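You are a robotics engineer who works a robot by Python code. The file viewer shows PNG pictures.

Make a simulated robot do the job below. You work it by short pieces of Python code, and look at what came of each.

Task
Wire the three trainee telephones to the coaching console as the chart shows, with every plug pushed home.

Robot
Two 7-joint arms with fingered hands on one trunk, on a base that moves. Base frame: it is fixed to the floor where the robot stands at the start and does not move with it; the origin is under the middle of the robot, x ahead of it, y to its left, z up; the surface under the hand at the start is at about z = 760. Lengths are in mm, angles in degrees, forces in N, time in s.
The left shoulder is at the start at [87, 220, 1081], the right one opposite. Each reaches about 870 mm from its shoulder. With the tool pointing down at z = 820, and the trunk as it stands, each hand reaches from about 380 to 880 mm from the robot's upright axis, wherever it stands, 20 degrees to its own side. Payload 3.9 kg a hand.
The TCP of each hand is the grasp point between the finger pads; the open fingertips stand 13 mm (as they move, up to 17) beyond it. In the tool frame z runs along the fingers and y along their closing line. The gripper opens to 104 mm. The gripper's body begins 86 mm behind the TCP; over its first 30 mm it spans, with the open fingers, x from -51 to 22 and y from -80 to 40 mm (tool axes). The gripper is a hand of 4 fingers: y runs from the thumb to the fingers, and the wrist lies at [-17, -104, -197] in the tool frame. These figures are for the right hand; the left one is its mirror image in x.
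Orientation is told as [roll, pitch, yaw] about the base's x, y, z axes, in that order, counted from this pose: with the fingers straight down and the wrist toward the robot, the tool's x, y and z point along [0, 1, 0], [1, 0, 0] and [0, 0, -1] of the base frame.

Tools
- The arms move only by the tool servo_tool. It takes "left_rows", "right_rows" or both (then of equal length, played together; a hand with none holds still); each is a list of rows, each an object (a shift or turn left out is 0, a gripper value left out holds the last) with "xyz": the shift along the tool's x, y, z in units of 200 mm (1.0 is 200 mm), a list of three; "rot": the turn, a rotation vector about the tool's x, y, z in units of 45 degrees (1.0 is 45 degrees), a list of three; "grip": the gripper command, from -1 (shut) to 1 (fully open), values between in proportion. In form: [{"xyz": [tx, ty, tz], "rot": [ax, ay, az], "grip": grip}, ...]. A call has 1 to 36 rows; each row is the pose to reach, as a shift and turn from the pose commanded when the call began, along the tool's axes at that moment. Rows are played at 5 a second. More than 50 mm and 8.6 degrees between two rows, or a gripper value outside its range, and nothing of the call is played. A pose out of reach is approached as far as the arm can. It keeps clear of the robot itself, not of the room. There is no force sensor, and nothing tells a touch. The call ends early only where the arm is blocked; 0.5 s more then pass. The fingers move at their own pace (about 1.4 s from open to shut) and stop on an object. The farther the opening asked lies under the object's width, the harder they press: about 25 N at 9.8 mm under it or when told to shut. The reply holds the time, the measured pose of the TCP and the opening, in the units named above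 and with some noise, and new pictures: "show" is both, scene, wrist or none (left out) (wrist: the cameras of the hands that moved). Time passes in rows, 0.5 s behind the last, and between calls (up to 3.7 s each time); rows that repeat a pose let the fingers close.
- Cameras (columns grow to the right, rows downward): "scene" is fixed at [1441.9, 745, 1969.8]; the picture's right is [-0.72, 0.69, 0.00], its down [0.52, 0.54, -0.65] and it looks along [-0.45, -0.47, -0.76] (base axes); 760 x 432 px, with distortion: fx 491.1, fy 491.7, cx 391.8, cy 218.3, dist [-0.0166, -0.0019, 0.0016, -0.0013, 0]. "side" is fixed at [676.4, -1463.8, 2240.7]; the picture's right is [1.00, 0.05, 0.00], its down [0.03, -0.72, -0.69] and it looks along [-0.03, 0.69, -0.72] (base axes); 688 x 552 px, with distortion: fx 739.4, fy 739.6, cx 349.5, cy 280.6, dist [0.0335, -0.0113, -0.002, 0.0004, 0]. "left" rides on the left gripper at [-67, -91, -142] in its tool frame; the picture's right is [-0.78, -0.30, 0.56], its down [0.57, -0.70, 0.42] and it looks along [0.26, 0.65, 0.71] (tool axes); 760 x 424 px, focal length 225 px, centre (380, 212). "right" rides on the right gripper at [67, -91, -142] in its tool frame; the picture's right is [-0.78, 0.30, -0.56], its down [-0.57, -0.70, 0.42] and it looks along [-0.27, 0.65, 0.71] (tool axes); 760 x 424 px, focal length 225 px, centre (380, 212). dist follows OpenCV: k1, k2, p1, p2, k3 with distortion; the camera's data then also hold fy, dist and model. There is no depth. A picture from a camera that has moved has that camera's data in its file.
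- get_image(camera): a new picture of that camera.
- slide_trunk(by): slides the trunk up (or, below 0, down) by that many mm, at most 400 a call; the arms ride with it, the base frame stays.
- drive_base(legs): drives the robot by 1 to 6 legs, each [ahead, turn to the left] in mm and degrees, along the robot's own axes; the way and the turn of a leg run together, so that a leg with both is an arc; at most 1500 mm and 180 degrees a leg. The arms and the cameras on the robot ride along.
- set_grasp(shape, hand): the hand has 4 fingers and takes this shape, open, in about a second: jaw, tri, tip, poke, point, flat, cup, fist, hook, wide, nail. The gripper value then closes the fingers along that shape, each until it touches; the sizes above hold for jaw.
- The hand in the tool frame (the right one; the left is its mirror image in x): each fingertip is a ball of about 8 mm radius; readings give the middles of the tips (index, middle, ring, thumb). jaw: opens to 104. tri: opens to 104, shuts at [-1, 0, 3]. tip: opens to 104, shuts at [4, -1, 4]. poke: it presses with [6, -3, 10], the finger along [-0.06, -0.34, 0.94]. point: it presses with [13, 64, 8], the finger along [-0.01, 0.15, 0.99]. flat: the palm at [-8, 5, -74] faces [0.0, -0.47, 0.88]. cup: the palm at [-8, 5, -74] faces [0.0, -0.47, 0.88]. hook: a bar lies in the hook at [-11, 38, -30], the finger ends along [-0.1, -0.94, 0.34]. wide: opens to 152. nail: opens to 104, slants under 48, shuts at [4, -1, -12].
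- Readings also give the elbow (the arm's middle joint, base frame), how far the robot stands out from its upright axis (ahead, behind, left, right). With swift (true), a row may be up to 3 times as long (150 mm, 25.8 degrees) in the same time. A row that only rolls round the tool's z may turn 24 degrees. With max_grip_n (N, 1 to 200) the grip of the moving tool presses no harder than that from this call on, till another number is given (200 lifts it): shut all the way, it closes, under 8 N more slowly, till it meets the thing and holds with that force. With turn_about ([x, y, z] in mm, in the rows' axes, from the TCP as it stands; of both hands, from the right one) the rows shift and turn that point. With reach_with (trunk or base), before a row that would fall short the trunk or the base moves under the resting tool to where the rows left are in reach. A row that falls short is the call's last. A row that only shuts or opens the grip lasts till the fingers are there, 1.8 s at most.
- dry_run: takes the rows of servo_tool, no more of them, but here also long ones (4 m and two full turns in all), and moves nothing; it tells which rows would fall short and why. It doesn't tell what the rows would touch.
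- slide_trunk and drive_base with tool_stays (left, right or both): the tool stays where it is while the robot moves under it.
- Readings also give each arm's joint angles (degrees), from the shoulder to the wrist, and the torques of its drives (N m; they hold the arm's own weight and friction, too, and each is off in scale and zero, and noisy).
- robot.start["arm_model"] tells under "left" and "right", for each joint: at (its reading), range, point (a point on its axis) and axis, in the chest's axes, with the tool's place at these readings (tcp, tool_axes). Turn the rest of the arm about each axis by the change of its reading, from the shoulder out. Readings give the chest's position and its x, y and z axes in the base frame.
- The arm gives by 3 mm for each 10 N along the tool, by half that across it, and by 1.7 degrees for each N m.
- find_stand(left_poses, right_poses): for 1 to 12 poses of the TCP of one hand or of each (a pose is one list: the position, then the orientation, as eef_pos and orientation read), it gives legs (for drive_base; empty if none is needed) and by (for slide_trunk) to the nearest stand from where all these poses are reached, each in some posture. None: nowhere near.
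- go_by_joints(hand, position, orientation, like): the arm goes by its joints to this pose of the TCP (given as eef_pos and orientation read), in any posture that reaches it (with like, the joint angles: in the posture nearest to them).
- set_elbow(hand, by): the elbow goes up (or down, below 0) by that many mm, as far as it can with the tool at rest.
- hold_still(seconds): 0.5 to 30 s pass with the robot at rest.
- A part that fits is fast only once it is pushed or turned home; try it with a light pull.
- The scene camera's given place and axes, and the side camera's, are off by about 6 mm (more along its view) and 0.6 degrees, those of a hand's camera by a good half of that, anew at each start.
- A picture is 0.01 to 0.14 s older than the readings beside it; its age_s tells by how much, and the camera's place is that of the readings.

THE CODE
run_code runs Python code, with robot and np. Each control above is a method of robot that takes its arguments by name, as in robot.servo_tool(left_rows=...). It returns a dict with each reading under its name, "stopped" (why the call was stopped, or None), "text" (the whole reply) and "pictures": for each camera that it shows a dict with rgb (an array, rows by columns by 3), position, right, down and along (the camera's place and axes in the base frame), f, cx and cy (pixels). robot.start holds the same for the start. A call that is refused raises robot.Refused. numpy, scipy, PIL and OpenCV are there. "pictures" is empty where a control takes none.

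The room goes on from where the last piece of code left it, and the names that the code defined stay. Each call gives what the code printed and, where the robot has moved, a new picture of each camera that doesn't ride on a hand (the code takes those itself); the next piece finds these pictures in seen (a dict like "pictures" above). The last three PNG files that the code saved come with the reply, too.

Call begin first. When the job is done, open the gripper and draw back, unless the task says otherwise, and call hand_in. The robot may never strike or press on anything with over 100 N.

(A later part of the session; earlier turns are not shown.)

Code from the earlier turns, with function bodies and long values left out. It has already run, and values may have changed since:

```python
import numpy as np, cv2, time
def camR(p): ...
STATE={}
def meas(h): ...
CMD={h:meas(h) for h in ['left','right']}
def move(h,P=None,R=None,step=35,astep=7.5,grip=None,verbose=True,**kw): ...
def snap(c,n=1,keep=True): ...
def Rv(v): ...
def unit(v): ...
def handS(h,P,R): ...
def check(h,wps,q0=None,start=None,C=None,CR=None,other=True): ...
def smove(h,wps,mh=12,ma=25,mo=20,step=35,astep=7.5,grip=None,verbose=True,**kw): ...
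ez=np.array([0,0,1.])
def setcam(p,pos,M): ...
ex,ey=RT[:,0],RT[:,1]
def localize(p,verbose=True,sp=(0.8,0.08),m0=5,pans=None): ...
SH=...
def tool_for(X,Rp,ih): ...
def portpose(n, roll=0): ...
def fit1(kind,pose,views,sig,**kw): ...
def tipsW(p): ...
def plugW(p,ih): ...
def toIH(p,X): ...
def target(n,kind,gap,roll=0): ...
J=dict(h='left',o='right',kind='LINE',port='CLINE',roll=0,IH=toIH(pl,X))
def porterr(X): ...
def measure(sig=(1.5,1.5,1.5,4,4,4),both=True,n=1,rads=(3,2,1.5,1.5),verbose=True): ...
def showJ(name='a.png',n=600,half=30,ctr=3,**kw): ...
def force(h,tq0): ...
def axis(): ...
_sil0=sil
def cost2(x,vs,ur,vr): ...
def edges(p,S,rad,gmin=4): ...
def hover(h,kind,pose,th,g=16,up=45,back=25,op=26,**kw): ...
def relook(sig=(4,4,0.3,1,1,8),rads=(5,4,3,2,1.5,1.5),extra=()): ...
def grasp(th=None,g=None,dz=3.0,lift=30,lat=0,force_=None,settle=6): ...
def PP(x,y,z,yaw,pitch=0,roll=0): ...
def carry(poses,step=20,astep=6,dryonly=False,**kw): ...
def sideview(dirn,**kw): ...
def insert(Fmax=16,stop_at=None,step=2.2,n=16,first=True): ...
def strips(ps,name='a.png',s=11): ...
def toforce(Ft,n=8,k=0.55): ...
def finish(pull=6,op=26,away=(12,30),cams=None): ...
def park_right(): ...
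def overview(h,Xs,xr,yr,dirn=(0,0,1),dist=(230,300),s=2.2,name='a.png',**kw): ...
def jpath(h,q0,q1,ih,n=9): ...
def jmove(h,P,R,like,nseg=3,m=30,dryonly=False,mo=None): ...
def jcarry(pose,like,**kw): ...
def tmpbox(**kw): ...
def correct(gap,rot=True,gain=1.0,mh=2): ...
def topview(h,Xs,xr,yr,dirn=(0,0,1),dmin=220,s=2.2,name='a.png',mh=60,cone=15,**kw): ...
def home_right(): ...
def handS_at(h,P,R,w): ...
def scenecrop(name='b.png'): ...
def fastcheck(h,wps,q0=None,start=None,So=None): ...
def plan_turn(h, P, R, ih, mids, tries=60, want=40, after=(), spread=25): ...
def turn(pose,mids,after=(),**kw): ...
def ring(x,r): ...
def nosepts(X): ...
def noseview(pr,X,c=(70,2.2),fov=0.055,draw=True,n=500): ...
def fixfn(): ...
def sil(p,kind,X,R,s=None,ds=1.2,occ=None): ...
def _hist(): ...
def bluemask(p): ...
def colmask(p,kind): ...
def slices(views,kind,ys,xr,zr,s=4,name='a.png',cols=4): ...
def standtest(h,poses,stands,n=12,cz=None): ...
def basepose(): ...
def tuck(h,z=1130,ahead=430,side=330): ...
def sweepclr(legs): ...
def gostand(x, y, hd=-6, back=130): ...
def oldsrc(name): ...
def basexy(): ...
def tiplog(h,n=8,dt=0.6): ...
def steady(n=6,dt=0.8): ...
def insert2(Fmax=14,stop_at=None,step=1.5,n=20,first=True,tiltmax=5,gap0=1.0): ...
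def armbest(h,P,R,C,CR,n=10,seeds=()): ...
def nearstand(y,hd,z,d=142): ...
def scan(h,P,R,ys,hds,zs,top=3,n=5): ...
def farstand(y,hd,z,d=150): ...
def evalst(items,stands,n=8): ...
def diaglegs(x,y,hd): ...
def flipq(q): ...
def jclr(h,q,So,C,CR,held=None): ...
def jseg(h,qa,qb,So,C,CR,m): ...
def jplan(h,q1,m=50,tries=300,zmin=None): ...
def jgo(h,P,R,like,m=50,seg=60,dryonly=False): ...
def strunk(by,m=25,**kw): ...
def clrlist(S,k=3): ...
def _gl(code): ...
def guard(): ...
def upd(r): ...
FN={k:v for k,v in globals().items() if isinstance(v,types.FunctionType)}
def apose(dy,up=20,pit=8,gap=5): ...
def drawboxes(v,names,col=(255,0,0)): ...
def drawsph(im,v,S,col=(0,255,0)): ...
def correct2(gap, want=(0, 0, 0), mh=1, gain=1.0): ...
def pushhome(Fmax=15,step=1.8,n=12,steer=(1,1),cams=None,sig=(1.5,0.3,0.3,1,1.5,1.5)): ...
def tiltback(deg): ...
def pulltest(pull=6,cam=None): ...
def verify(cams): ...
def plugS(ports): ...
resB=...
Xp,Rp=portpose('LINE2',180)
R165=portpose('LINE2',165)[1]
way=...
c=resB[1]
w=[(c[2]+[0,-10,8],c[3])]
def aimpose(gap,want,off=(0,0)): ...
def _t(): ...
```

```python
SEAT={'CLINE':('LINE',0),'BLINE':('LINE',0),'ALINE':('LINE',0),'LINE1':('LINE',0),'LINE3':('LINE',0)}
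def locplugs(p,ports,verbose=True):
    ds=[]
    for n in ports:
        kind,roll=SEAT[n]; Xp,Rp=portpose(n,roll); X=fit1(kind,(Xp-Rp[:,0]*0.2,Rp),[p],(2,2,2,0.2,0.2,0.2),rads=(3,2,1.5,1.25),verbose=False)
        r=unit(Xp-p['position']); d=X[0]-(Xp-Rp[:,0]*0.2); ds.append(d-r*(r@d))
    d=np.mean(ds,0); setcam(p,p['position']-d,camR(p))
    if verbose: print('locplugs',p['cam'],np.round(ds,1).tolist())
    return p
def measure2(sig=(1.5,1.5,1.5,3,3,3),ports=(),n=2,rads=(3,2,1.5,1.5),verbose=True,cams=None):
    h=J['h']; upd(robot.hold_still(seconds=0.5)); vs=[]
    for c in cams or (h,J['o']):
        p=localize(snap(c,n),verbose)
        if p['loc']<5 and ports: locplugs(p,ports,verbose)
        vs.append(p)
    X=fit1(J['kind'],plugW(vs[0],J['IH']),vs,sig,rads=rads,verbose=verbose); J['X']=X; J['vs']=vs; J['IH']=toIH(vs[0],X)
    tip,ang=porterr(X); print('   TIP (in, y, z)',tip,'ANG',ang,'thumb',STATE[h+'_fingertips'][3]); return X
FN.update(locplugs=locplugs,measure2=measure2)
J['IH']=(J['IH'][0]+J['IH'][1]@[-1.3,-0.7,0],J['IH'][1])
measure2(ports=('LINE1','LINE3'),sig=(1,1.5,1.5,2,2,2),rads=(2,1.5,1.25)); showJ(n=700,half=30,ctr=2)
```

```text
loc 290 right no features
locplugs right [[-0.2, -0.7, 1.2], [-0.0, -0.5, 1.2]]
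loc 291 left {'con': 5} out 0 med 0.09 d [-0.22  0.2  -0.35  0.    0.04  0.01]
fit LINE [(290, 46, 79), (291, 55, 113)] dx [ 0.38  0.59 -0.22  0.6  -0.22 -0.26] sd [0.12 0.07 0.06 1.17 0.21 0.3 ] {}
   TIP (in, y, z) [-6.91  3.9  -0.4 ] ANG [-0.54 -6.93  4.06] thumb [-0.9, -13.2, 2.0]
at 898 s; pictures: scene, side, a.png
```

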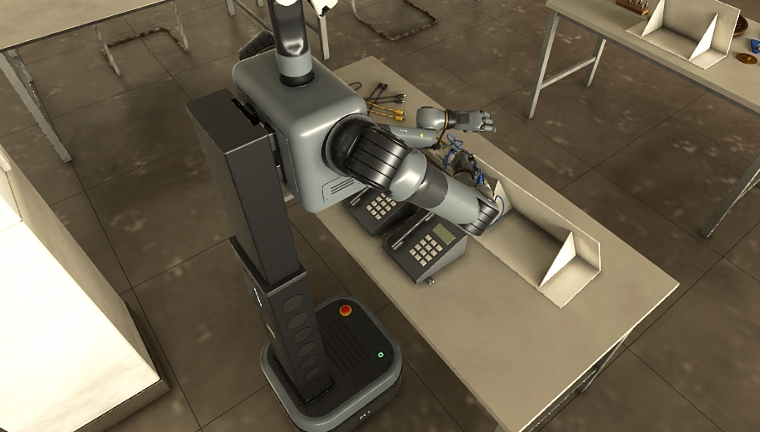

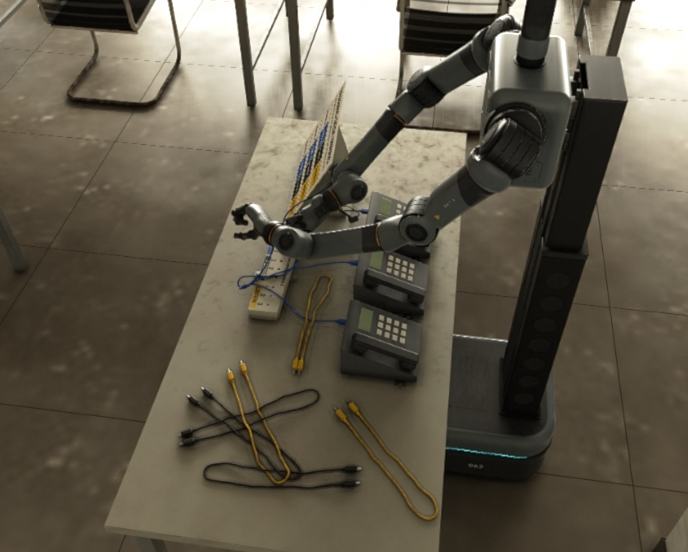

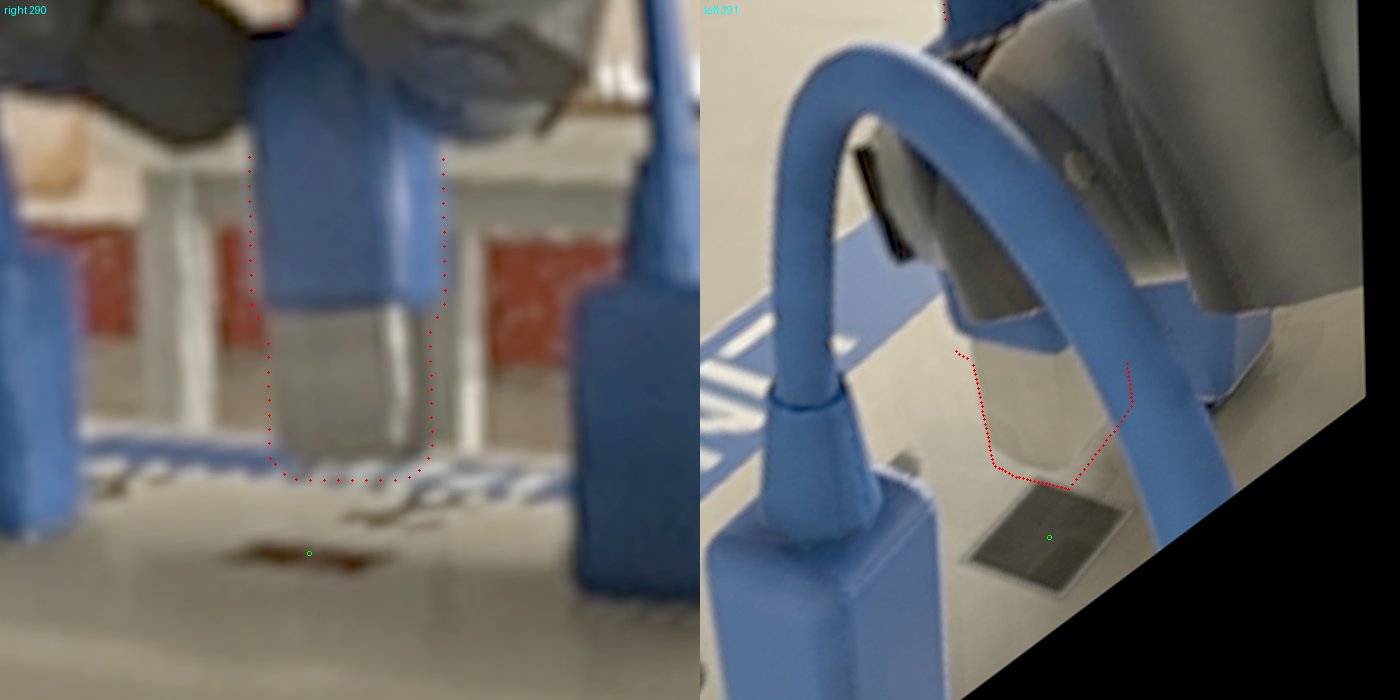

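```python
src=[s for k,s in oldsrc('sil') if k==25][0].replace('def sil(','def _sil0(').replace("if k2!=k: ok&=","if k2!=k and not (k==0 and k2==1 and (p['position']-X)@R[:,0]<12): ok&=")
exec(src); FN['_sil0']=_sil0
J['IH']=(J['IH'][0]+J['IH'][1]@[-1.6,0,0],J['IH'][1])
measure2(ports=('LINE1','LINE3'),sig=(1,1.5,1.5,2,2,2),rads=(1.5,1.25,1.0)); showJ(n=700,half=30,ctr=2)
```

```text
loc 292 right no features
locplugs right [[-0.2, -0.7, 1.1], [0.1, -0.4, 0.6]]
loc 293 left {'con': 5} out 0 med 0.09 d [-0.22  0.21 -0.34  0.    0.04  0.01]
fit LINE [(292, 64, 93), (293, 58, 110)] dx [ 0.1   0.16  0.1   0.29  0.32 -0.27] sd [0.09 0.08 0.06 1.06 0.19 0.3 ] {}
   TIP (in, y, z) [-8.77  3.79 -0.69] ANG [-0.25 -6.61  3.81] thumb [-0.9, -13.2, 2.0]
at 899 s; pictures: scene, side, a.png
```

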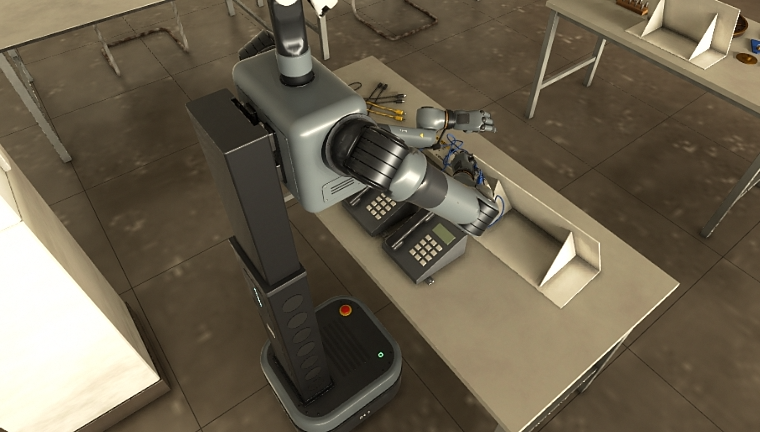

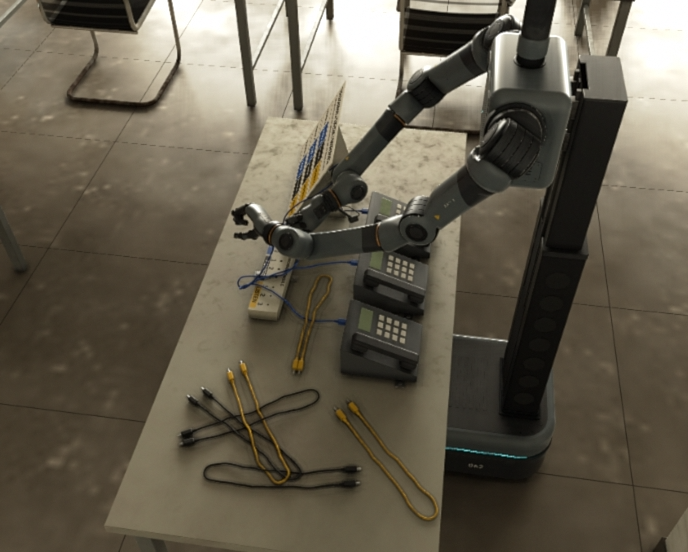

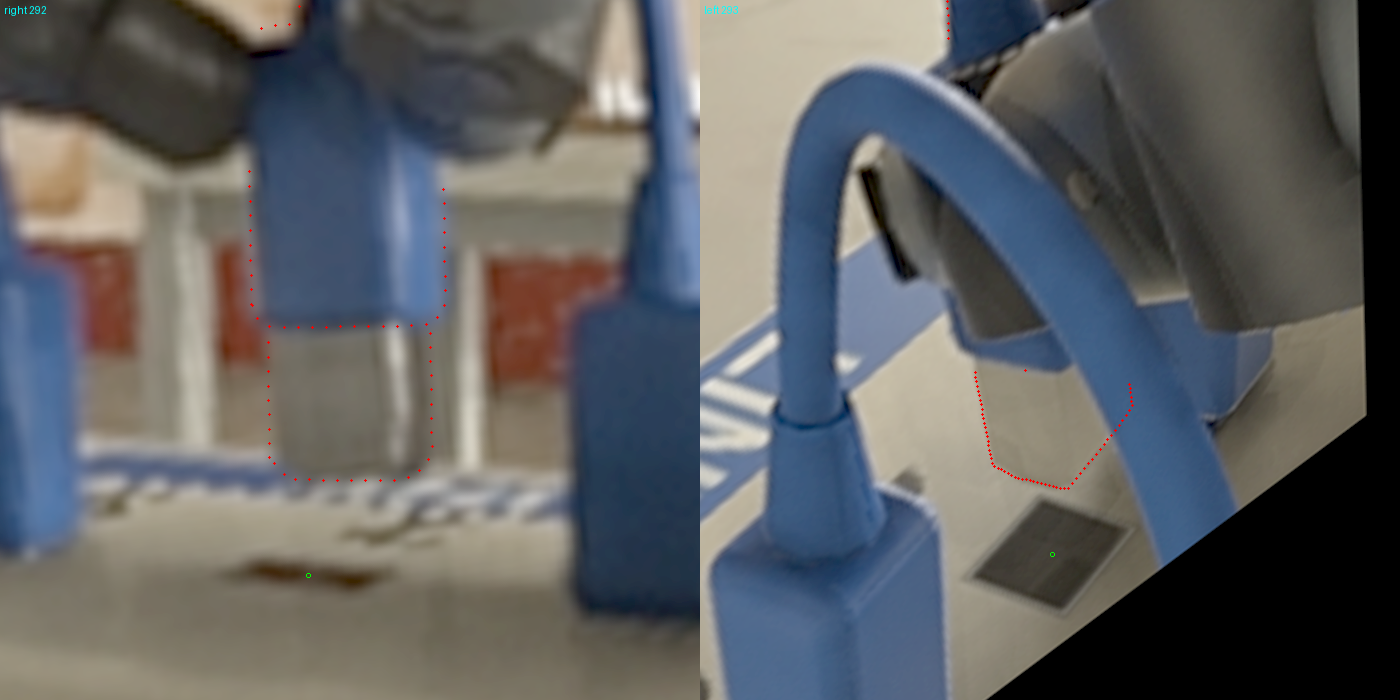

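```python
correct2(2.5,want=(0,-6,0.5),mh=-4); upd(robot.hold_still(seconds=1.0))
measure2(ports=('LINE1','LINE3'),sig=(1,1.5,1.5,2,2,2),rads=(2,1.5,1.25)); showJ(n=700,half=32,ctr=-4); print(clrlist(handS('right',*meas('right'))[15:],3))
```

```text
there [(-2.3, 1, 'bLINE3'), (4.4, 9, 'bLINE1')] arm (39.9, 9, 'hsA') other 44 home [(-7.3, 1, 'pLINE3'), (-2.3, 1, 'bLINE3')]
loc 294 right no features
locplugs right [[-0.1, 0.1, 0.6], [-0.1, 0.3, -0.3]]
loc 295 left {'con': 5} out 0 med 0.10 d [-0.19  0.2  -0.36  0.    0.04  0.01]
fit LINE [(294, 49, 94), (295, 70, 127)] dx [ 0.07 -0.03 -0.27 -0.45 -0.13  0.05] sd [0.09 0.08 0.06 0.49 0.16 0.27] {}
   TIP (in, y, z) [-2.54 -0.42 -0.27] ANG [-0.57 -5.81  0.49] thumb [-0.9, -13.2, 2.0]
[(14.0, 0, 'bLINE3'), (20.7, 22, 'phA'), (24.8, 18, 'chart')]
at 901 s; pictures: scene, side, a.png
```

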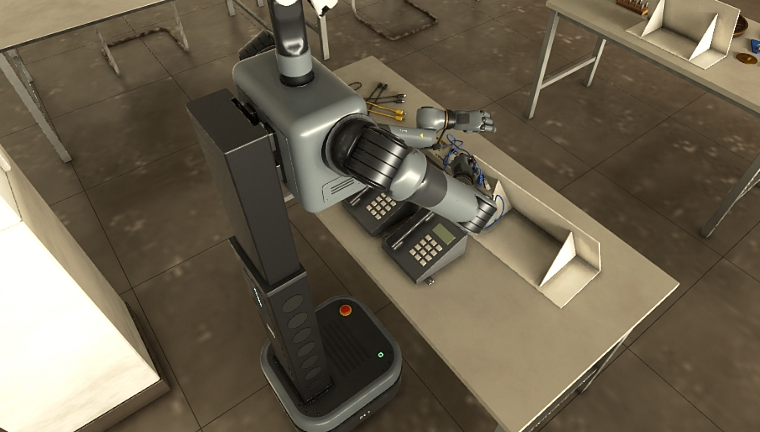

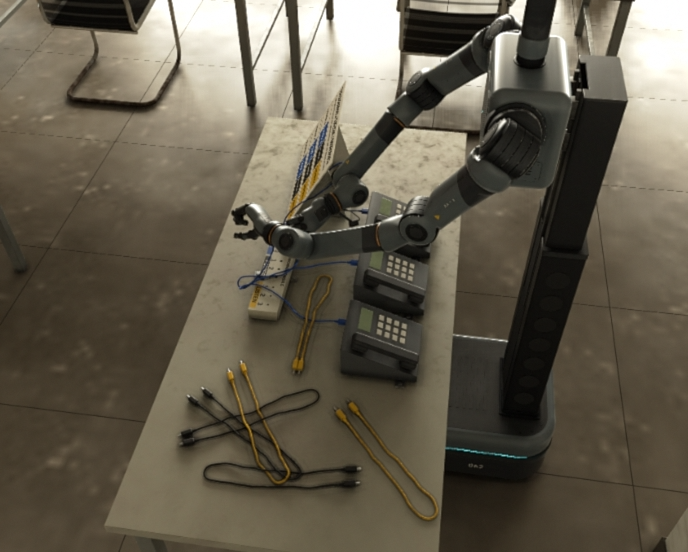

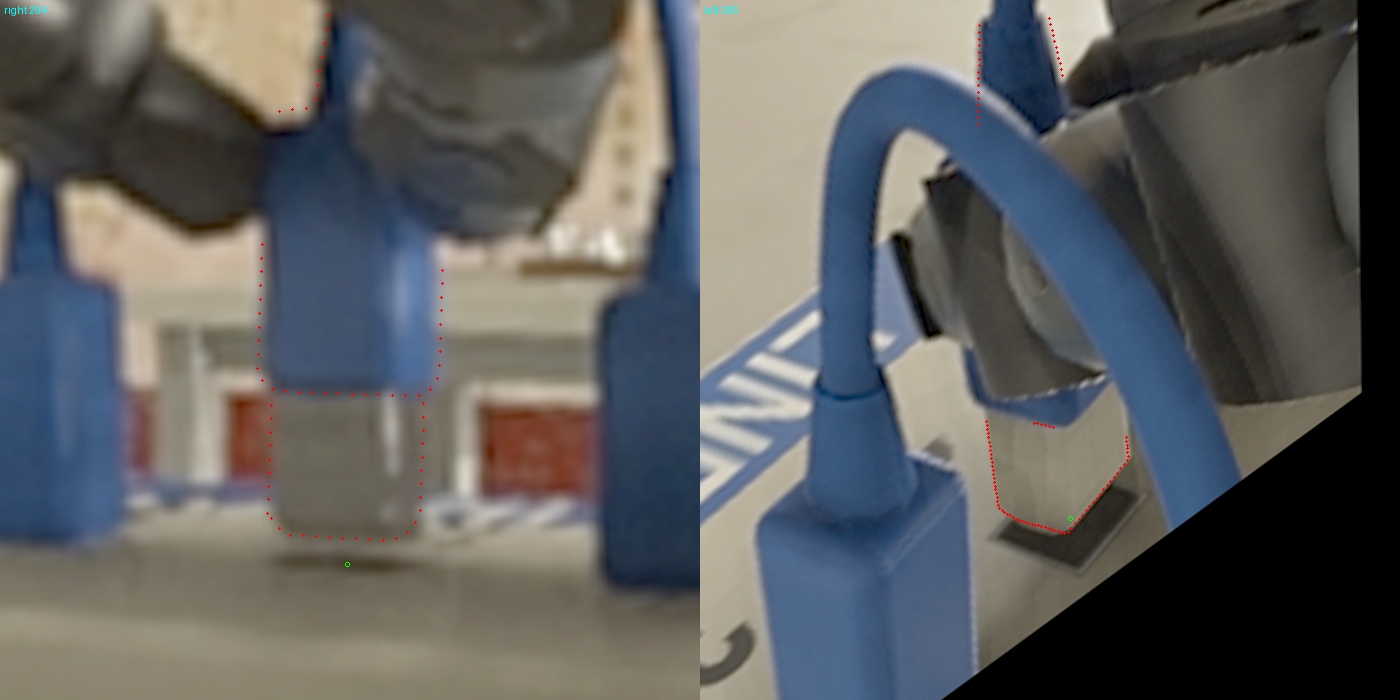

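```python
import inspect
for nm in ['insert2','pushhome','measure2','locplugs','correct2','porterr','pulltest','verify','finish','tiltback','force','toforce','showJ','aimpose','target','portpose']:
    try:
        print(oldsrc(nm))
    except Exception as e:
        print(nm,'ERR',e)
```

```text
int torques']); J['F']=np.zeros(3); J['adv']=0; J['pics']=[]; J['IH0']=J['IH']; J['lat']=np.zeros(2); J['ang0']=porterr(J['X'])[1]\n    for k in range(n):\n        F=J['F']; lat=np.clip(-F[1:]*0.12,-0.3,0.3)*(np.abs(F[1:])>2.5); lat=np.clip(J['lat']+lat,-1.2,1.2)-J['lat']; J['lat']+=lat\n        move(h,CMD[h][0]+Rp@[step,*lat],step=1.2,verbose=False); J['adv']+=step\n        upd(robot.hold_still(seconds=0.5)); F=J['F']=Rp.T@force(h,J['tq0']); vs=[localize(snap(h),False),localize(snap(J['o']),False)]; p=vs[0]; J['pics'].append(vs)\n        tip0,_=porterr(plugW(p,J['IH0']))\n        X=fit1(J['kind'],plugW(p,J['IH']),vs,(1.2,1,0.8,1,2,3),rads=(2.5,1.5,1.25),verbose=False); J['IH']=toIH(p,X); J['X']=X; J['vs']=vs; tip,ang=porterr(X); J['tip']=tip\n        print('adv %.1f F'%J['adv'],F.round(1),'rigid',tip0.round(1),'fit',tip.round(1),ang.round(1),'thumb',STATE[h+'_fingertips'][3],STATE[h+'_finger_gap'])\n        if np.linalg.norm(ang[1:])>tiltmax: print('TILT'); return False\n        if tip[0]<2.0 and (F[0]>4.5 or tip0[0]-tip[0]>3): print('JAM at the mouth'); return False\n        if stop_at is not None and tip[0]>=stop_at: return True\n        if F[0]>=Fmax: return tip[0]>ln-2\n        if tip0[0]-tip[0]>6 or tip0[0]>ln+5: print('slipping?'); return False\n    return False")]
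[(176, "def pushhome(Fmax=15,step=1.8,n=12,steer=(1,1),cams=None,sig=(1.5,0.3,0.3,1,1.5,1.5)):\n    h=J['h']; ln=SH[J['kind']]['ln']; Xp,Rp=portpose(J['port'],J['roll']); cams=cams or (h,J['o']); tip,ang=porterr(J['X']); d=tip[0]; Fp=0\n    for k in range(n):\n        lat=np.clip(np.radians([ang[2],-ang[1]])*20*0.6,-0.7,0.7)*np.array(steer); lat=np.clip(J['lat']+lat,-4,4)-J['lat']; J['lat']+=lat\n        move(h,CMD[h][0]+Rp@[step,*lat],step=1.2,verbose=False); J['adv']+=step\n        upd(robot.hold_still(seconds=0.5)); F=J['F']=Rp.T@force(h,J['tq0']); vs=[localize(snap(c),False) for c in cams]; J['pics'].append(vs)\n        Rq=Rp@Rv([0,ang[1]*steer[1]*0.7,ang[2]*steer[0]*0.7]) if J['kind']=='LINE' else Rp@Rv([ang[0],ang[1]*steer[1]*0.7,ang[2]*steer[0]*0.7]); cands=[]\n        d0=min(d+step*0.5+(1.5 if F[0]<Fp-1 else 0),ln)\n        X=fit1(J['kind'],(Xp+Rq[:,0]*(d0-ln),Rq),vs,sig,rads=(3,2,1.5,1.25),verbose=False); J['X']=X; J['vs']=vs; tip,ang=porterr(X); d=tip[0]; Fp=F[0]\n        print('adv %.1f F'%J['adv'],F.round(1),'fit',tip.round(1),ang.round(1),'thumb',STATE[h+'_fingertips'][3],STATE[h+'_finger_gap'],'clr',clrlist(handS(h,*meas(h)),1))\n        if np.linalg.norm(ang[1:])>7: print('TILT'); return False\n        if F[0]>=Fmax: return d>ln-1.3\n        if d>ln-1.0 and F[0]>Fmax*0.7: return True\n    return False")]
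[(188, "def measure2(sig=(1.5,1.5,1.5,3,3,3),ports=(),n=2,rads=(3,2,1.5,1.5),verbose=True,cams=None):\n    h=J['h']; upd(robot.hold_still(seconds=0.5)); vs=[]\n    for c in cams or (h,J['o']):\n        p=localize(snap(c,n),verbose)\n        if p['loc']<5 and ports: locplugs(p,ports,verbose)\n        vs.append(p)\n    X=fit1(J['kind'],plugW(vs[0],J['IH']),vs,sig,rads=rads,verbose=verbose); J['X']=X; J['vs']=vs; J['IH']=toIH(vs[0],X)\n    tip,ang=porterr(X); print('   TIP (in, y, z)',tip,'ANG',ang,'thumb',STATE[h+'_fingertips'][3]); return X")]
[(188, "def locplugs(p,ports,verbose=True):\n    ds=[]\n    for n in ports:\n        kind,roll=SEAT[n]; Xp,Rp=portpose(n,roll); X=fit1(kind,(Xp-Rp[:,0]*0.2,Rp),[p],(2,2,2,0.2,0.2,0.2),rads=(3,2,1.5,1.25),verbose=False)\n        r=unit(Xp-p['position']); d=X[0]-(Xp-Rp[:,0]*0.2); ds.append(d-r*(r@d))\n    d=np.mean(ds,0); setcam(p,p['position']-d,camR(p))\n    if verbose: print('locplugs',p['cam'],np.round(ds,1).tolist())\n    return p")]
[(174, "def correct2(gap,want=(0,0,0),mh=1,gain=1.0):\n    # aim at the port with a wished residual angle (roll, pitch, yaw in the port's axes)\n    h=J['h']; X=J['X']; Xt,Rt=target(J['port'],J['kind'],gap,J['roll']); ln=SH[J['kind']]['ln']; tt=Xt+Rt[:,0]*ln; Rw=Rt@Rv(list(want))\n    dR=Rot.from_rotvec((logR(Rw@X[1].T) if J['kind']=='LINE' else np.cross(X[1][:,0],Rw[:,0]))*gain).as_matrix()\n    Pc,Rc=CMD[h]; P,R=tt+dR@(Pc-X[0]-X[1][:,0]*ln),dR@Rc; c=check(h,[(P,R)])\n    print('   there',clrlist(handS(h,P,R),2),'arm',c['arm'],'other',c['other'],'home',clrlist(handS(h,P+Rt[:,0]*(gap+ln),R),2))\n    if c['hand'][0]<mh or c['other']<3: raise RuntimeError('correct clearance')\n    move(h,P,R,step=4,astep=2,verbose=False)")]
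[(43, "def porterr(X):\n    Xp,Rp=portpose(J['port'],J['roll']); ln=SH[J['kind']]['ln']\n    tip=Rp.T@(X[0]+X[1][:,0]*ln-Xp); ang=np.degrees(logR(Rp.T@X[1]))\n    return tip,ang")]
[(177, "def pulltest(pull=6,cam=None):\n    h=J['h']; cam=cam or J['o']; F=toforce(0); upd(robot.hold_still(seconds=0.5)); a=localize(snap(cam),False)\n    F=toforce(-pull); upd(robot.hold_still(seconds=0.5)); b=localize(snap(cam),False)\n    print('pull',F.round(1),'moved',track(a,b,J['port'],J['kind'],J['roll'])); toforce(-0.5); return a,b")]
[(177, "def verify(cams):\n    Xp,Rp=portpose(J['port'],J['roll']); upd(robot.hold_still(seconds=0.5)); vs=[localize(snap(c,2),False) for c in cams]\n    X=fit1(J['kind'],(Xp-Rp[:,0]*0.5,Rp),vs,(1.5,0.3,0.3,1.5 if J['kind']=='LINE' else 8,1,1),rads=(2,1.5,1.25)); print('SEATED gap %.2f'%((X[0]-Xp)@Rp[:,0]),porterr(X))\n    J['vs']=vs; J['X']=X\n    if J['port'] not in DONE: DONE.append(J['port'])\n    addplug(J['port'],J['kind'],J['roll']); showJ(n=600,half=26,ctr=-12)")]
[(69, "def finish(pull=6,op=26,away=(12,30),cams=None):\n    h=J['h']; Rp=axis(); cams=cams or (h,J['o'])\n    F=toforce(0); upd(robot.hold_still(seconds=0.5)); a=[localize(snap(c),False) for c in cams]\n    if pull:\n        F=toforce(-pull); upd(robot.hold_still(seconds=0.5)); b=[localize(snap(c),False) for c in cams]\n        print('pull',F.round(1),'moved',[track(x,y,J['port'],J['kind'],J['roll']) for x,y in zip(a,b)]); toforce(-0.5)\n    grip(h,G(op),2)\n    move(h,CMD[h][0]-Rp[:,0]*away[0]+J['X'][1][:,2]*away[1],step=8,verbose=False)\n    upd(robot.hold_still(seconds=0.5)); vs=[localize(snap(c),False) for c in cams]\n    Xp,_=portpose(J['port'],J['roll']); X=fit1(J['kind'],(Xp-Rp[:,0]*0.5,Rp),vs,(1.5,0.3,0.3,1.5 if J['kind']=='LINE' else 6,1,1),rads=(2,1.5,1.25)); print('SEATED gap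 %.2f'%((X[0]-Xp)@Rp[:,0]),porterr(X))\n    J['vs']=vs; J['X']=X; strips(vs)\n    if J['port'] not in DONE: DONE.append(J['port'])\n    addplug(J['port'],J['kind'],J['roll'])")]
[(176, "def tiltback(deg):\n    h=J['h']; Pc,Rc=CMD[h]; t=np.array(STATE[h+'_fingertips'])[[0,3]].mean(0); c=Pc+Rc@t; Rp=axis(); dR=Rv(list(-Rp[:,1]*deg)); P,R=c+dR@(Pc-c),dR@Rc\n    print('tilt',clrlist(handS(h,P,R),3)); move(h,P,R,step=2,astep=1.5,verbose=False)")]
[(47, "def force(h,tq0):\n    C,CR=chest(); Pq,Rq,pts,axs=fk(h,qnow(h)); Jv=np.cross(axs,Pq-pts)/1000\n    d=np.array(STATE[h+'_joint torques'])-tq0; w=np.array([1,1,1,1,2,2,2.])\n    return CR@np.linalg.lstsq(Jv*w[:,None],d*w,rcond=None)[0]")]
[(69, "def toforce(Ft,n=8,k=0.55):\n    h=J['h']; Rp=axis()\n    for i in range(n):\n        F=Rp.T@force(h,J['tq0'])\n        if abs(F[0]-Ft)<1.3: break\n        move(h,CMD[h][0]+Rp@[np.clip((Ft-F[0])*k,-4,4),*(np.clip(-F[1:]*0.15,-0.5,0.5)*(np.abs(F[1:])>1.5))],step=1.5,verbose=False)\n    return Rp.T@force(h,J['tq0'])")]
[(43, "def showJ(name='a.png',n=600,half=30,ctr=3,**kw): showfit(J['kind'],J['X'],J['vs'],name,n=n,half=half,extra=[WP[J['port']]],gam=0.55,ctr=ctr,**kw)")]
[(186, "def aimpose(gap,want,off=(0,0)):\n    Xt,Rt=target(J['port'],J['kind'],gap,J['roll']); ln=SH[J['kind']]['ln']; Rw=Rt@Rv([0,0,want[2]])@Rv([0,want[1],0])@Rv([want[0],0,0]); return Xt+Rt@[ln,off[0],off[1]]-Rw[:,0]*ln,Rw")]
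[(39, "def target(n,kind,gap,roll=0):\n    X,R=portpose(n,roll); return X-R[:,0]*(SH[kind]['ln']+gap),R")]
[(28, "def portpose(n,roll=0):\n    # plug pose when home. phones: roll about the axis, 0 = as it lay. console: plug's top faces the robot, turned by roll about z\n    if n[0] in 'ABC' and n[1:] in PU: return WP[n].copy(),RT@Rv([roll,0,0])\n    a=-ez; z=Rv([0,0,roll])@(-ex); return WP[n].copy(),np.array([a,np.cross(z,a),z]).T")]
at 901 s; pictures: none, as the robot has not moved
```

```python
def src(nm):
    r=oldsrc(nm)
    print(r[-1][1] if r else nm+' none')
for nm in ['insert2','fit1','localize','move','smove','hover','relook','grasp','steady','carry','inhand','tool_for']:
    src(nm)
```

```text
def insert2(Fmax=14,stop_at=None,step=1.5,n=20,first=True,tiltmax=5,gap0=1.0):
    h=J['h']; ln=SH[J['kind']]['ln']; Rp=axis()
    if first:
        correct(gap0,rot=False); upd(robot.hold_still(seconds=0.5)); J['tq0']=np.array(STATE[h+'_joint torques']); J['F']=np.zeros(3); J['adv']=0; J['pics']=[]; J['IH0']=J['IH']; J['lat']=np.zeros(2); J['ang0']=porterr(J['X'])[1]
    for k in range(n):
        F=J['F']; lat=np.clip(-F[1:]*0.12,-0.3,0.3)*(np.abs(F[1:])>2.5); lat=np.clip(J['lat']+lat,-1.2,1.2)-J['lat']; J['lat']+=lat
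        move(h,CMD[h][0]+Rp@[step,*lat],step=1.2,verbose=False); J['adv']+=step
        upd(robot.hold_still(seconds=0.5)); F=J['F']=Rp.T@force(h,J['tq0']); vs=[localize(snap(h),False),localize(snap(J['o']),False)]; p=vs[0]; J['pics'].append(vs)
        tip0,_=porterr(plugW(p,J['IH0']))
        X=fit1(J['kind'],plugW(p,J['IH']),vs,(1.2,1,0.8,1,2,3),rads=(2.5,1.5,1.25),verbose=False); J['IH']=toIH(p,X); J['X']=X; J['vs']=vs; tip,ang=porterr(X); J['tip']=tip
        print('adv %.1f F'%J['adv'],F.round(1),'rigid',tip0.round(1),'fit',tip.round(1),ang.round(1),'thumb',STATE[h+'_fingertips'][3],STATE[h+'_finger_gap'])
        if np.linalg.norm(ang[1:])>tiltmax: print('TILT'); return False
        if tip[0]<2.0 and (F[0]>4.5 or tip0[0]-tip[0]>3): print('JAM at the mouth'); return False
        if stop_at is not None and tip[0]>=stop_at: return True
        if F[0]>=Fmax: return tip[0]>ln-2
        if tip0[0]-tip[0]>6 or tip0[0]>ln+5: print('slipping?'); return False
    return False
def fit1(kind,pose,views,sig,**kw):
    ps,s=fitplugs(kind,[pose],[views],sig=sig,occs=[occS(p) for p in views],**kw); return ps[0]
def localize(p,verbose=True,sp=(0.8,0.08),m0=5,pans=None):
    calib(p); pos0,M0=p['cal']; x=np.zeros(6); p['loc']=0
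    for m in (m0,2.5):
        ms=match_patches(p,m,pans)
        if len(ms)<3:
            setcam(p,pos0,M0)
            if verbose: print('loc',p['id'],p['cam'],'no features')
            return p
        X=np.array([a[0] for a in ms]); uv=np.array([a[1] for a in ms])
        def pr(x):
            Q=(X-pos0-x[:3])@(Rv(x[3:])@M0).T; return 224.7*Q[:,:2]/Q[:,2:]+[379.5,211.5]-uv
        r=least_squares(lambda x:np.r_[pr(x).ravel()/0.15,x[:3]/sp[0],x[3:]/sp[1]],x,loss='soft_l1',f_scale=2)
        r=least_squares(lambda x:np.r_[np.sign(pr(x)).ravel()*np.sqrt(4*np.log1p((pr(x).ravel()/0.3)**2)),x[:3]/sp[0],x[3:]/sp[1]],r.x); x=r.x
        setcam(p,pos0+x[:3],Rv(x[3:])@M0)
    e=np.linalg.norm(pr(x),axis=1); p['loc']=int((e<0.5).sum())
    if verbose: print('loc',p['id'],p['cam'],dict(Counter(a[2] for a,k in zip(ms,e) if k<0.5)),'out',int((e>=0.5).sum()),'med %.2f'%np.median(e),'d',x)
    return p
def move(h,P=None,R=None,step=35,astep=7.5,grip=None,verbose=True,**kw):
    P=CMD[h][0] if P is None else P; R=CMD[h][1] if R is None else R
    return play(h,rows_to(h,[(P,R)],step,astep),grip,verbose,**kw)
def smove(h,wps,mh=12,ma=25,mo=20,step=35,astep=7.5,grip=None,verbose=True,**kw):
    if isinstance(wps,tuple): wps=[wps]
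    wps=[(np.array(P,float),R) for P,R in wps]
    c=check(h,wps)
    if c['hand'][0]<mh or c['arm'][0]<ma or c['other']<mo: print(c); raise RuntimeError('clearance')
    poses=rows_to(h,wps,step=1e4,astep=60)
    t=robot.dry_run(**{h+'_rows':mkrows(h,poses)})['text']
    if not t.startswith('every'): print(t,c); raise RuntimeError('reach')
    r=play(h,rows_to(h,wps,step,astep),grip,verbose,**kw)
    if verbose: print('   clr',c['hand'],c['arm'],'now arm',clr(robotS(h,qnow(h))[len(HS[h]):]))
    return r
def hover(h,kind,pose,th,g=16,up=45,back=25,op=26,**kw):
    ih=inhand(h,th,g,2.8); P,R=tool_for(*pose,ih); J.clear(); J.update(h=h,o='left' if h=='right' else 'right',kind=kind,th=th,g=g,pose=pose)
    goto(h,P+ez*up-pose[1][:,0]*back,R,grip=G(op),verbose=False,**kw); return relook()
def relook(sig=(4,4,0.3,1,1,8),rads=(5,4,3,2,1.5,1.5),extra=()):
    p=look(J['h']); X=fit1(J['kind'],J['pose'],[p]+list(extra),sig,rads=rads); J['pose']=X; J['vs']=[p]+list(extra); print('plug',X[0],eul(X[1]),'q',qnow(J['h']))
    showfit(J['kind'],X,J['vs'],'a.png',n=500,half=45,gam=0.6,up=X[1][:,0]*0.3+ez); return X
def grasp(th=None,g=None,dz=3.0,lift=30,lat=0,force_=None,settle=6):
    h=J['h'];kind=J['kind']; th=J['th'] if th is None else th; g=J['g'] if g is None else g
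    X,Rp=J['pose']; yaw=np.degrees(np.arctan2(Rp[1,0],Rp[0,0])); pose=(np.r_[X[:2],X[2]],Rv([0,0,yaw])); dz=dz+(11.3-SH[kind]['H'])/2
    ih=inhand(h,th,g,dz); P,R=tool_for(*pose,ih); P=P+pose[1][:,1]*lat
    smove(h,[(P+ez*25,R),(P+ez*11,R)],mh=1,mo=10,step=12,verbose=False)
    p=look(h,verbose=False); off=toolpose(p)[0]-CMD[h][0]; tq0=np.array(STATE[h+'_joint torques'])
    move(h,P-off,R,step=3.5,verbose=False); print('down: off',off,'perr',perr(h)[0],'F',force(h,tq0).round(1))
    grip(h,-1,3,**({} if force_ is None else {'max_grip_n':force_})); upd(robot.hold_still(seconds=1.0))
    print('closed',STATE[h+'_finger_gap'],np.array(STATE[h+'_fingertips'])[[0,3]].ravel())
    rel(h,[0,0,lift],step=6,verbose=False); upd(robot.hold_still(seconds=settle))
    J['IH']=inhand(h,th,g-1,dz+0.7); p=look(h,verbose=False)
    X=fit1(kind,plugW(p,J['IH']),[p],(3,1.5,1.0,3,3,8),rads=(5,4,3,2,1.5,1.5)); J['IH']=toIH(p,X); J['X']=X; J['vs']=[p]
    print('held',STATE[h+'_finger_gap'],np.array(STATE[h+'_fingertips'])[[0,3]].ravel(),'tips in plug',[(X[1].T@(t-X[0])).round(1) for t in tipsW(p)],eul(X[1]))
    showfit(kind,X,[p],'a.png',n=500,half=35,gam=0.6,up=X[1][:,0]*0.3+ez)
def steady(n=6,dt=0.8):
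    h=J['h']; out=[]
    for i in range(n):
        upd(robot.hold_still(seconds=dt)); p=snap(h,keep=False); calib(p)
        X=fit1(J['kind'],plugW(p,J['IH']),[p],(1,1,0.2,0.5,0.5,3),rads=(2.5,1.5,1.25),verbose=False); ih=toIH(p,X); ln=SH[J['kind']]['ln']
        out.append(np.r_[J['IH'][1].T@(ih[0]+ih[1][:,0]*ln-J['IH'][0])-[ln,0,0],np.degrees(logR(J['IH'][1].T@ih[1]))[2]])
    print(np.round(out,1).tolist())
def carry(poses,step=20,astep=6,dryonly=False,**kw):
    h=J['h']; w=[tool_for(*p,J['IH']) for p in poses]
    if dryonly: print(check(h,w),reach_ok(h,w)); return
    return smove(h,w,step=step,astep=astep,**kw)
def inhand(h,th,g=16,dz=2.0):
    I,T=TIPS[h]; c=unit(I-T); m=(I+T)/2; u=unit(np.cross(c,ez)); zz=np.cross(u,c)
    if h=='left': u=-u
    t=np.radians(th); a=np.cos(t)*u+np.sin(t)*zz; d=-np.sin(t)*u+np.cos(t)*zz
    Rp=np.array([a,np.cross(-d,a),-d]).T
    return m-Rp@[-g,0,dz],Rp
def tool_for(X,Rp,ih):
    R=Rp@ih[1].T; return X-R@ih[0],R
at 901 s; pictures: none, as the robot has not moved
```

```python
measure2(ports=('LINE1','LINE3')); showJ(n=700,half=40)
print(clrlist(handS('right',*meas('right')),5))
```

```text
loc 296 right no features
locplugs right [[-0.1, 0.1, 0.6], [-0.1, 0.3, -0.2]]
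loc 297 left {'con': 5} out 0 med 0.10 d [-0.2   0.2  -0.35  0.    0.04  0.01]
fit LINE [(296, 47, 94), (297, 68, 125)] dx [-0.   -0.04  0.02 -0.03  0.06  0.02] sd [0.09 0.08 0.06 0.47 0.16 0.26] {}
   TIP (in, y, z) [-2.53 -0.46 -0.28] ANG [-0.6  -5.75  0.5 ] thumb [-0.9, -13.2, 2.0]
[(-1.5, 1, 'bLINE3'), (3.6, 9, 'bLINE1'), (6.1, 0, 'pLINE3'), (6.1, 9, 'pLINE1'), (20.7, 37, 'phA')]
at 902 s; pictures: scene, side, a.png
```

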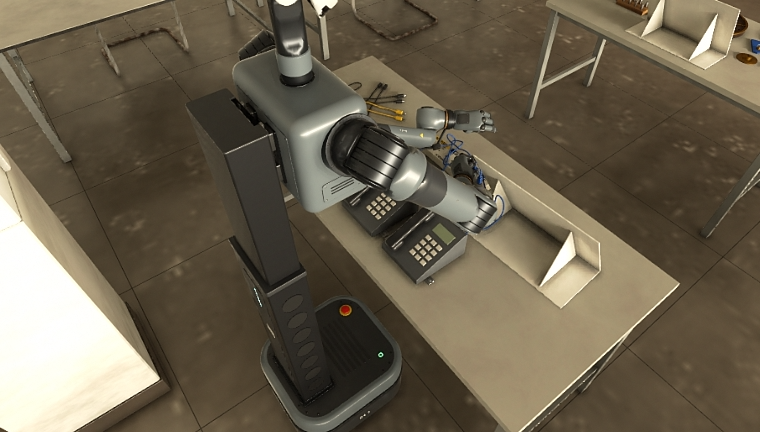

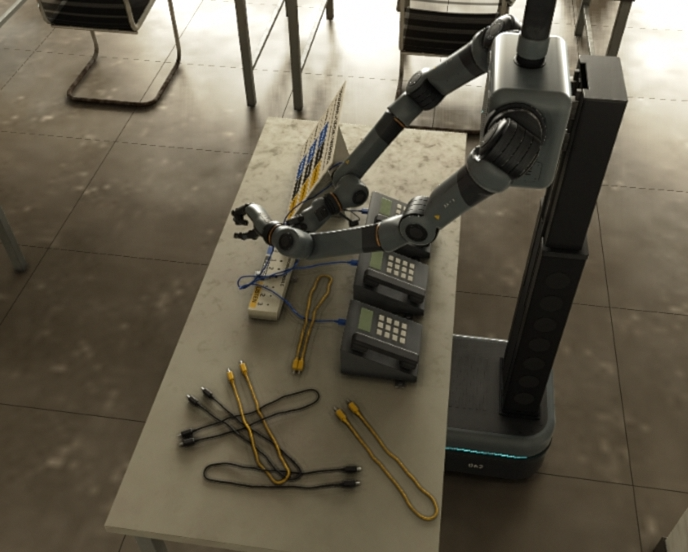

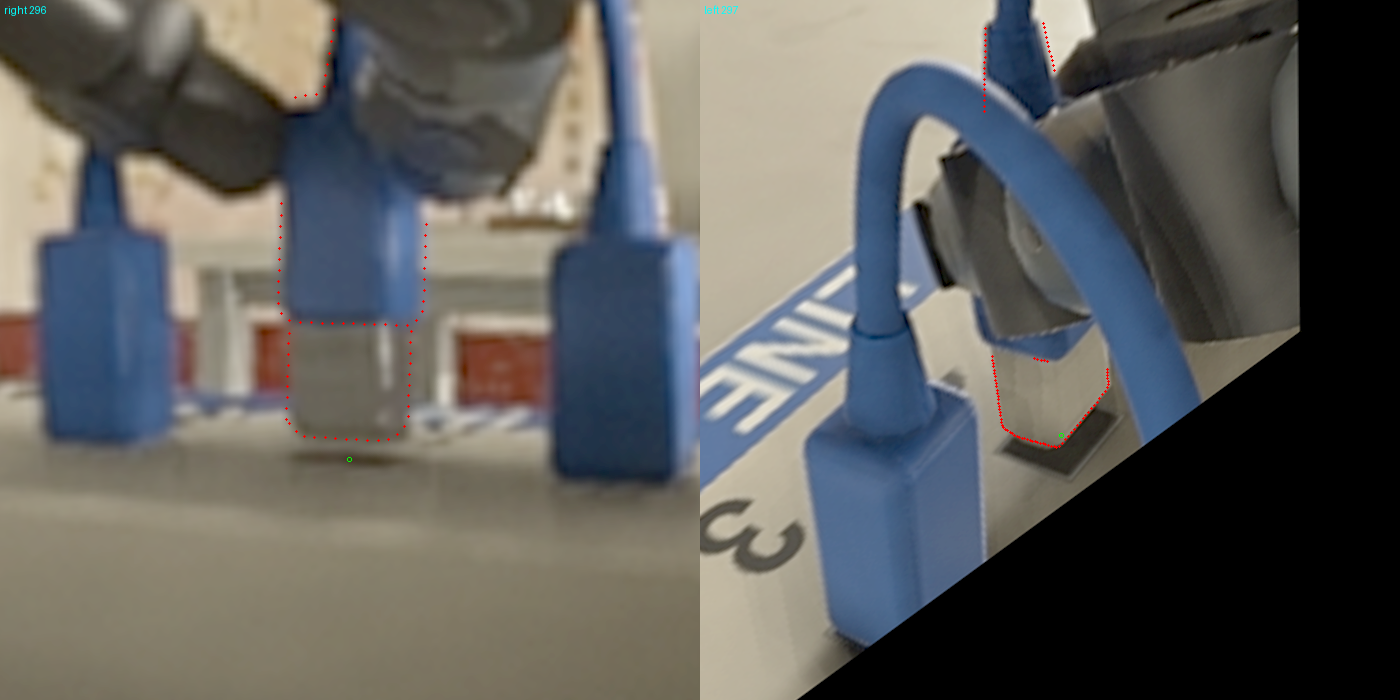

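```python
src('correct'); src('axis')
def stepin(d,ports=(),sig=(1.2,1,0.8,1,2,3),show_=False,cams=None):
    h=J['h']; Rp=axis()
    move(h,CMD[h][0]+Rp@np.array(d,float),step=1.2,verbose=False); J['adv']=J.get('adv',0)+d[0]
    measure2(sig=sig,ports=ports,n=1,rads=(2.5,1.5,1.25),verbose=False,cams=cams)
    J['F']=Rp.T@force(h,J['tq0']); print('      adv %.1f F'%J['adv'],J['F'].round(1),'gap',STATE[h+'_finger_gap'])
    return porterr(J['X'])
h='right'; J['tq0']=np.array(STATE[h+'_joint torques']); J['adv']=0; J['lat']=np.zeros(2); J['pics']=[]
PN=('LINE1','LINE3')
tip,ang=stepin([1.3,0.46,0.28],PN)
tip,ang=stepin([1.5,-tip[1]*0.7,-tip[2]*0.7],PN)
tip,ang=stepin([1.5,0,0],PN)
showJ(n=700,half=30)
```

```text
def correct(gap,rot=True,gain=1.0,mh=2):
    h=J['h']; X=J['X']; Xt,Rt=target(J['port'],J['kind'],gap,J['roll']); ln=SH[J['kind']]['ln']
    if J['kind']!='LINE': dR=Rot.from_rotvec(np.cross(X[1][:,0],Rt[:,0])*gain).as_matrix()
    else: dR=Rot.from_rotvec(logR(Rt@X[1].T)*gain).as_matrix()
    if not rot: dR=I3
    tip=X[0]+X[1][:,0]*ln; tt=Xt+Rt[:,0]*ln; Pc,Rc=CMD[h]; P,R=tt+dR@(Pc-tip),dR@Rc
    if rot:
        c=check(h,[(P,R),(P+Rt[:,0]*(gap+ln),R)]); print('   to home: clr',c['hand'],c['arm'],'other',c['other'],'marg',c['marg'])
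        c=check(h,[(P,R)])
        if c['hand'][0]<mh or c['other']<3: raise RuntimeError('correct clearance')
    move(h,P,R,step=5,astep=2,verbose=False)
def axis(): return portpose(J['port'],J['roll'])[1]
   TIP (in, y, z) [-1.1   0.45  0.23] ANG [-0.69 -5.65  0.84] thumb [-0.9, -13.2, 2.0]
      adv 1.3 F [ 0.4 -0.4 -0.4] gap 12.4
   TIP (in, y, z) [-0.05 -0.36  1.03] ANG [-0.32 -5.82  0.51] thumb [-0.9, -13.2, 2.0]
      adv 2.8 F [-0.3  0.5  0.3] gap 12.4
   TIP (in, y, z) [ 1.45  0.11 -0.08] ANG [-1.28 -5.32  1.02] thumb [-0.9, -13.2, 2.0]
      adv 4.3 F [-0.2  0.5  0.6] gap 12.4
at 905 s; pictures: scene, side, a.png
```

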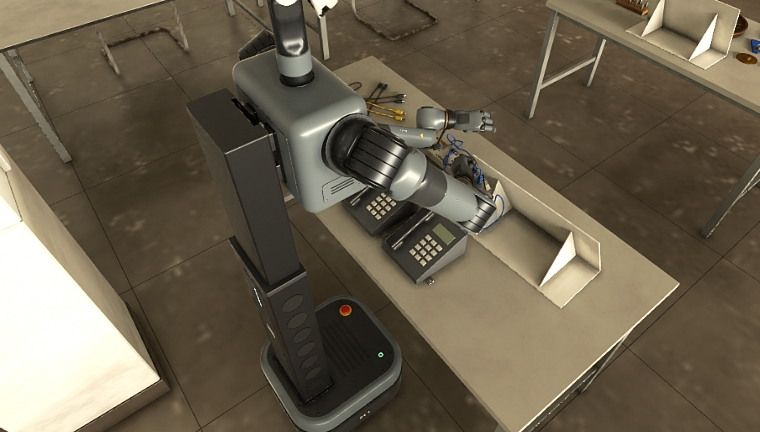

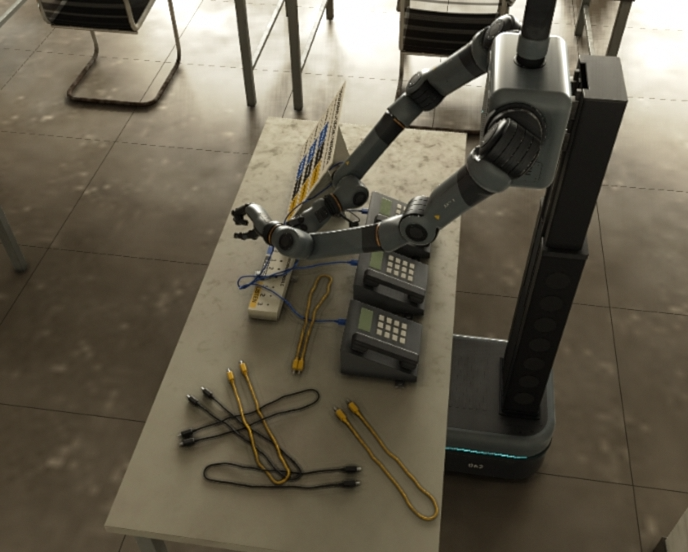

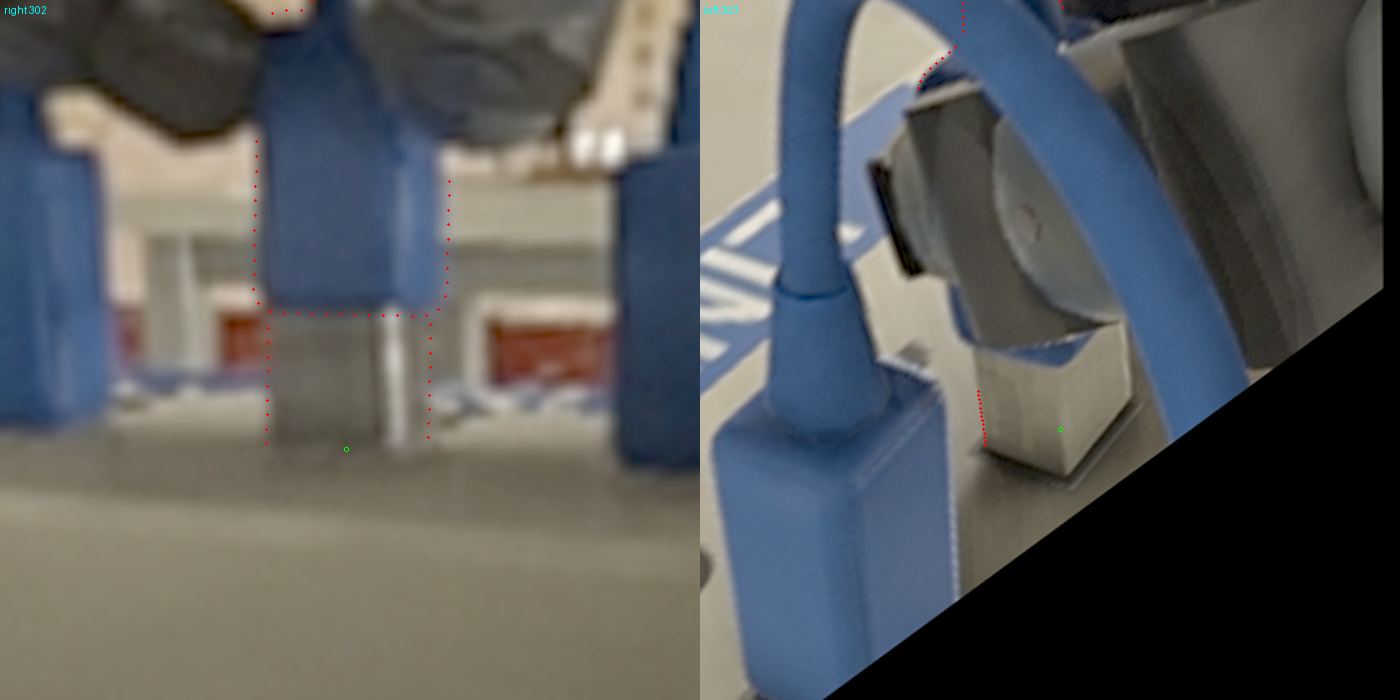

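```python
for k in range(3):
    tip,ang=stepin([1.5,0,0.5],PN)
    if J['F'][0]>6: break
showJ(n=700,half=30)
```

```text
TIP (in, y, z) [ 1.89  0.02 -0.12] ANG [-1.78 -5.29  1.13] thumb [-0.9, -13.2, 2.0]
      adv 5.8 F [0.7 1.  0.6] gap 12.4
   TIP (in, y, z) [ 2.75 -0.25 -0.1 ] ANG [-2.74 -2.77  1.4 ] thumb [-0.9, -11.1, 2.1]
      adv 7.3 F [ 3.7 -0.4 -1.9] gap 11.1
   TIP (in, y, z) [ 3.49 -0.47 -0.07] ANG [-3.32 -1.87  2.25] thumb [-2.6, -12.0, 1.9]
      adv 8.8 F [ 3.4  0.4 -1.1] gap 11.1
at 909 s; pictures: scene, side, a.png
```

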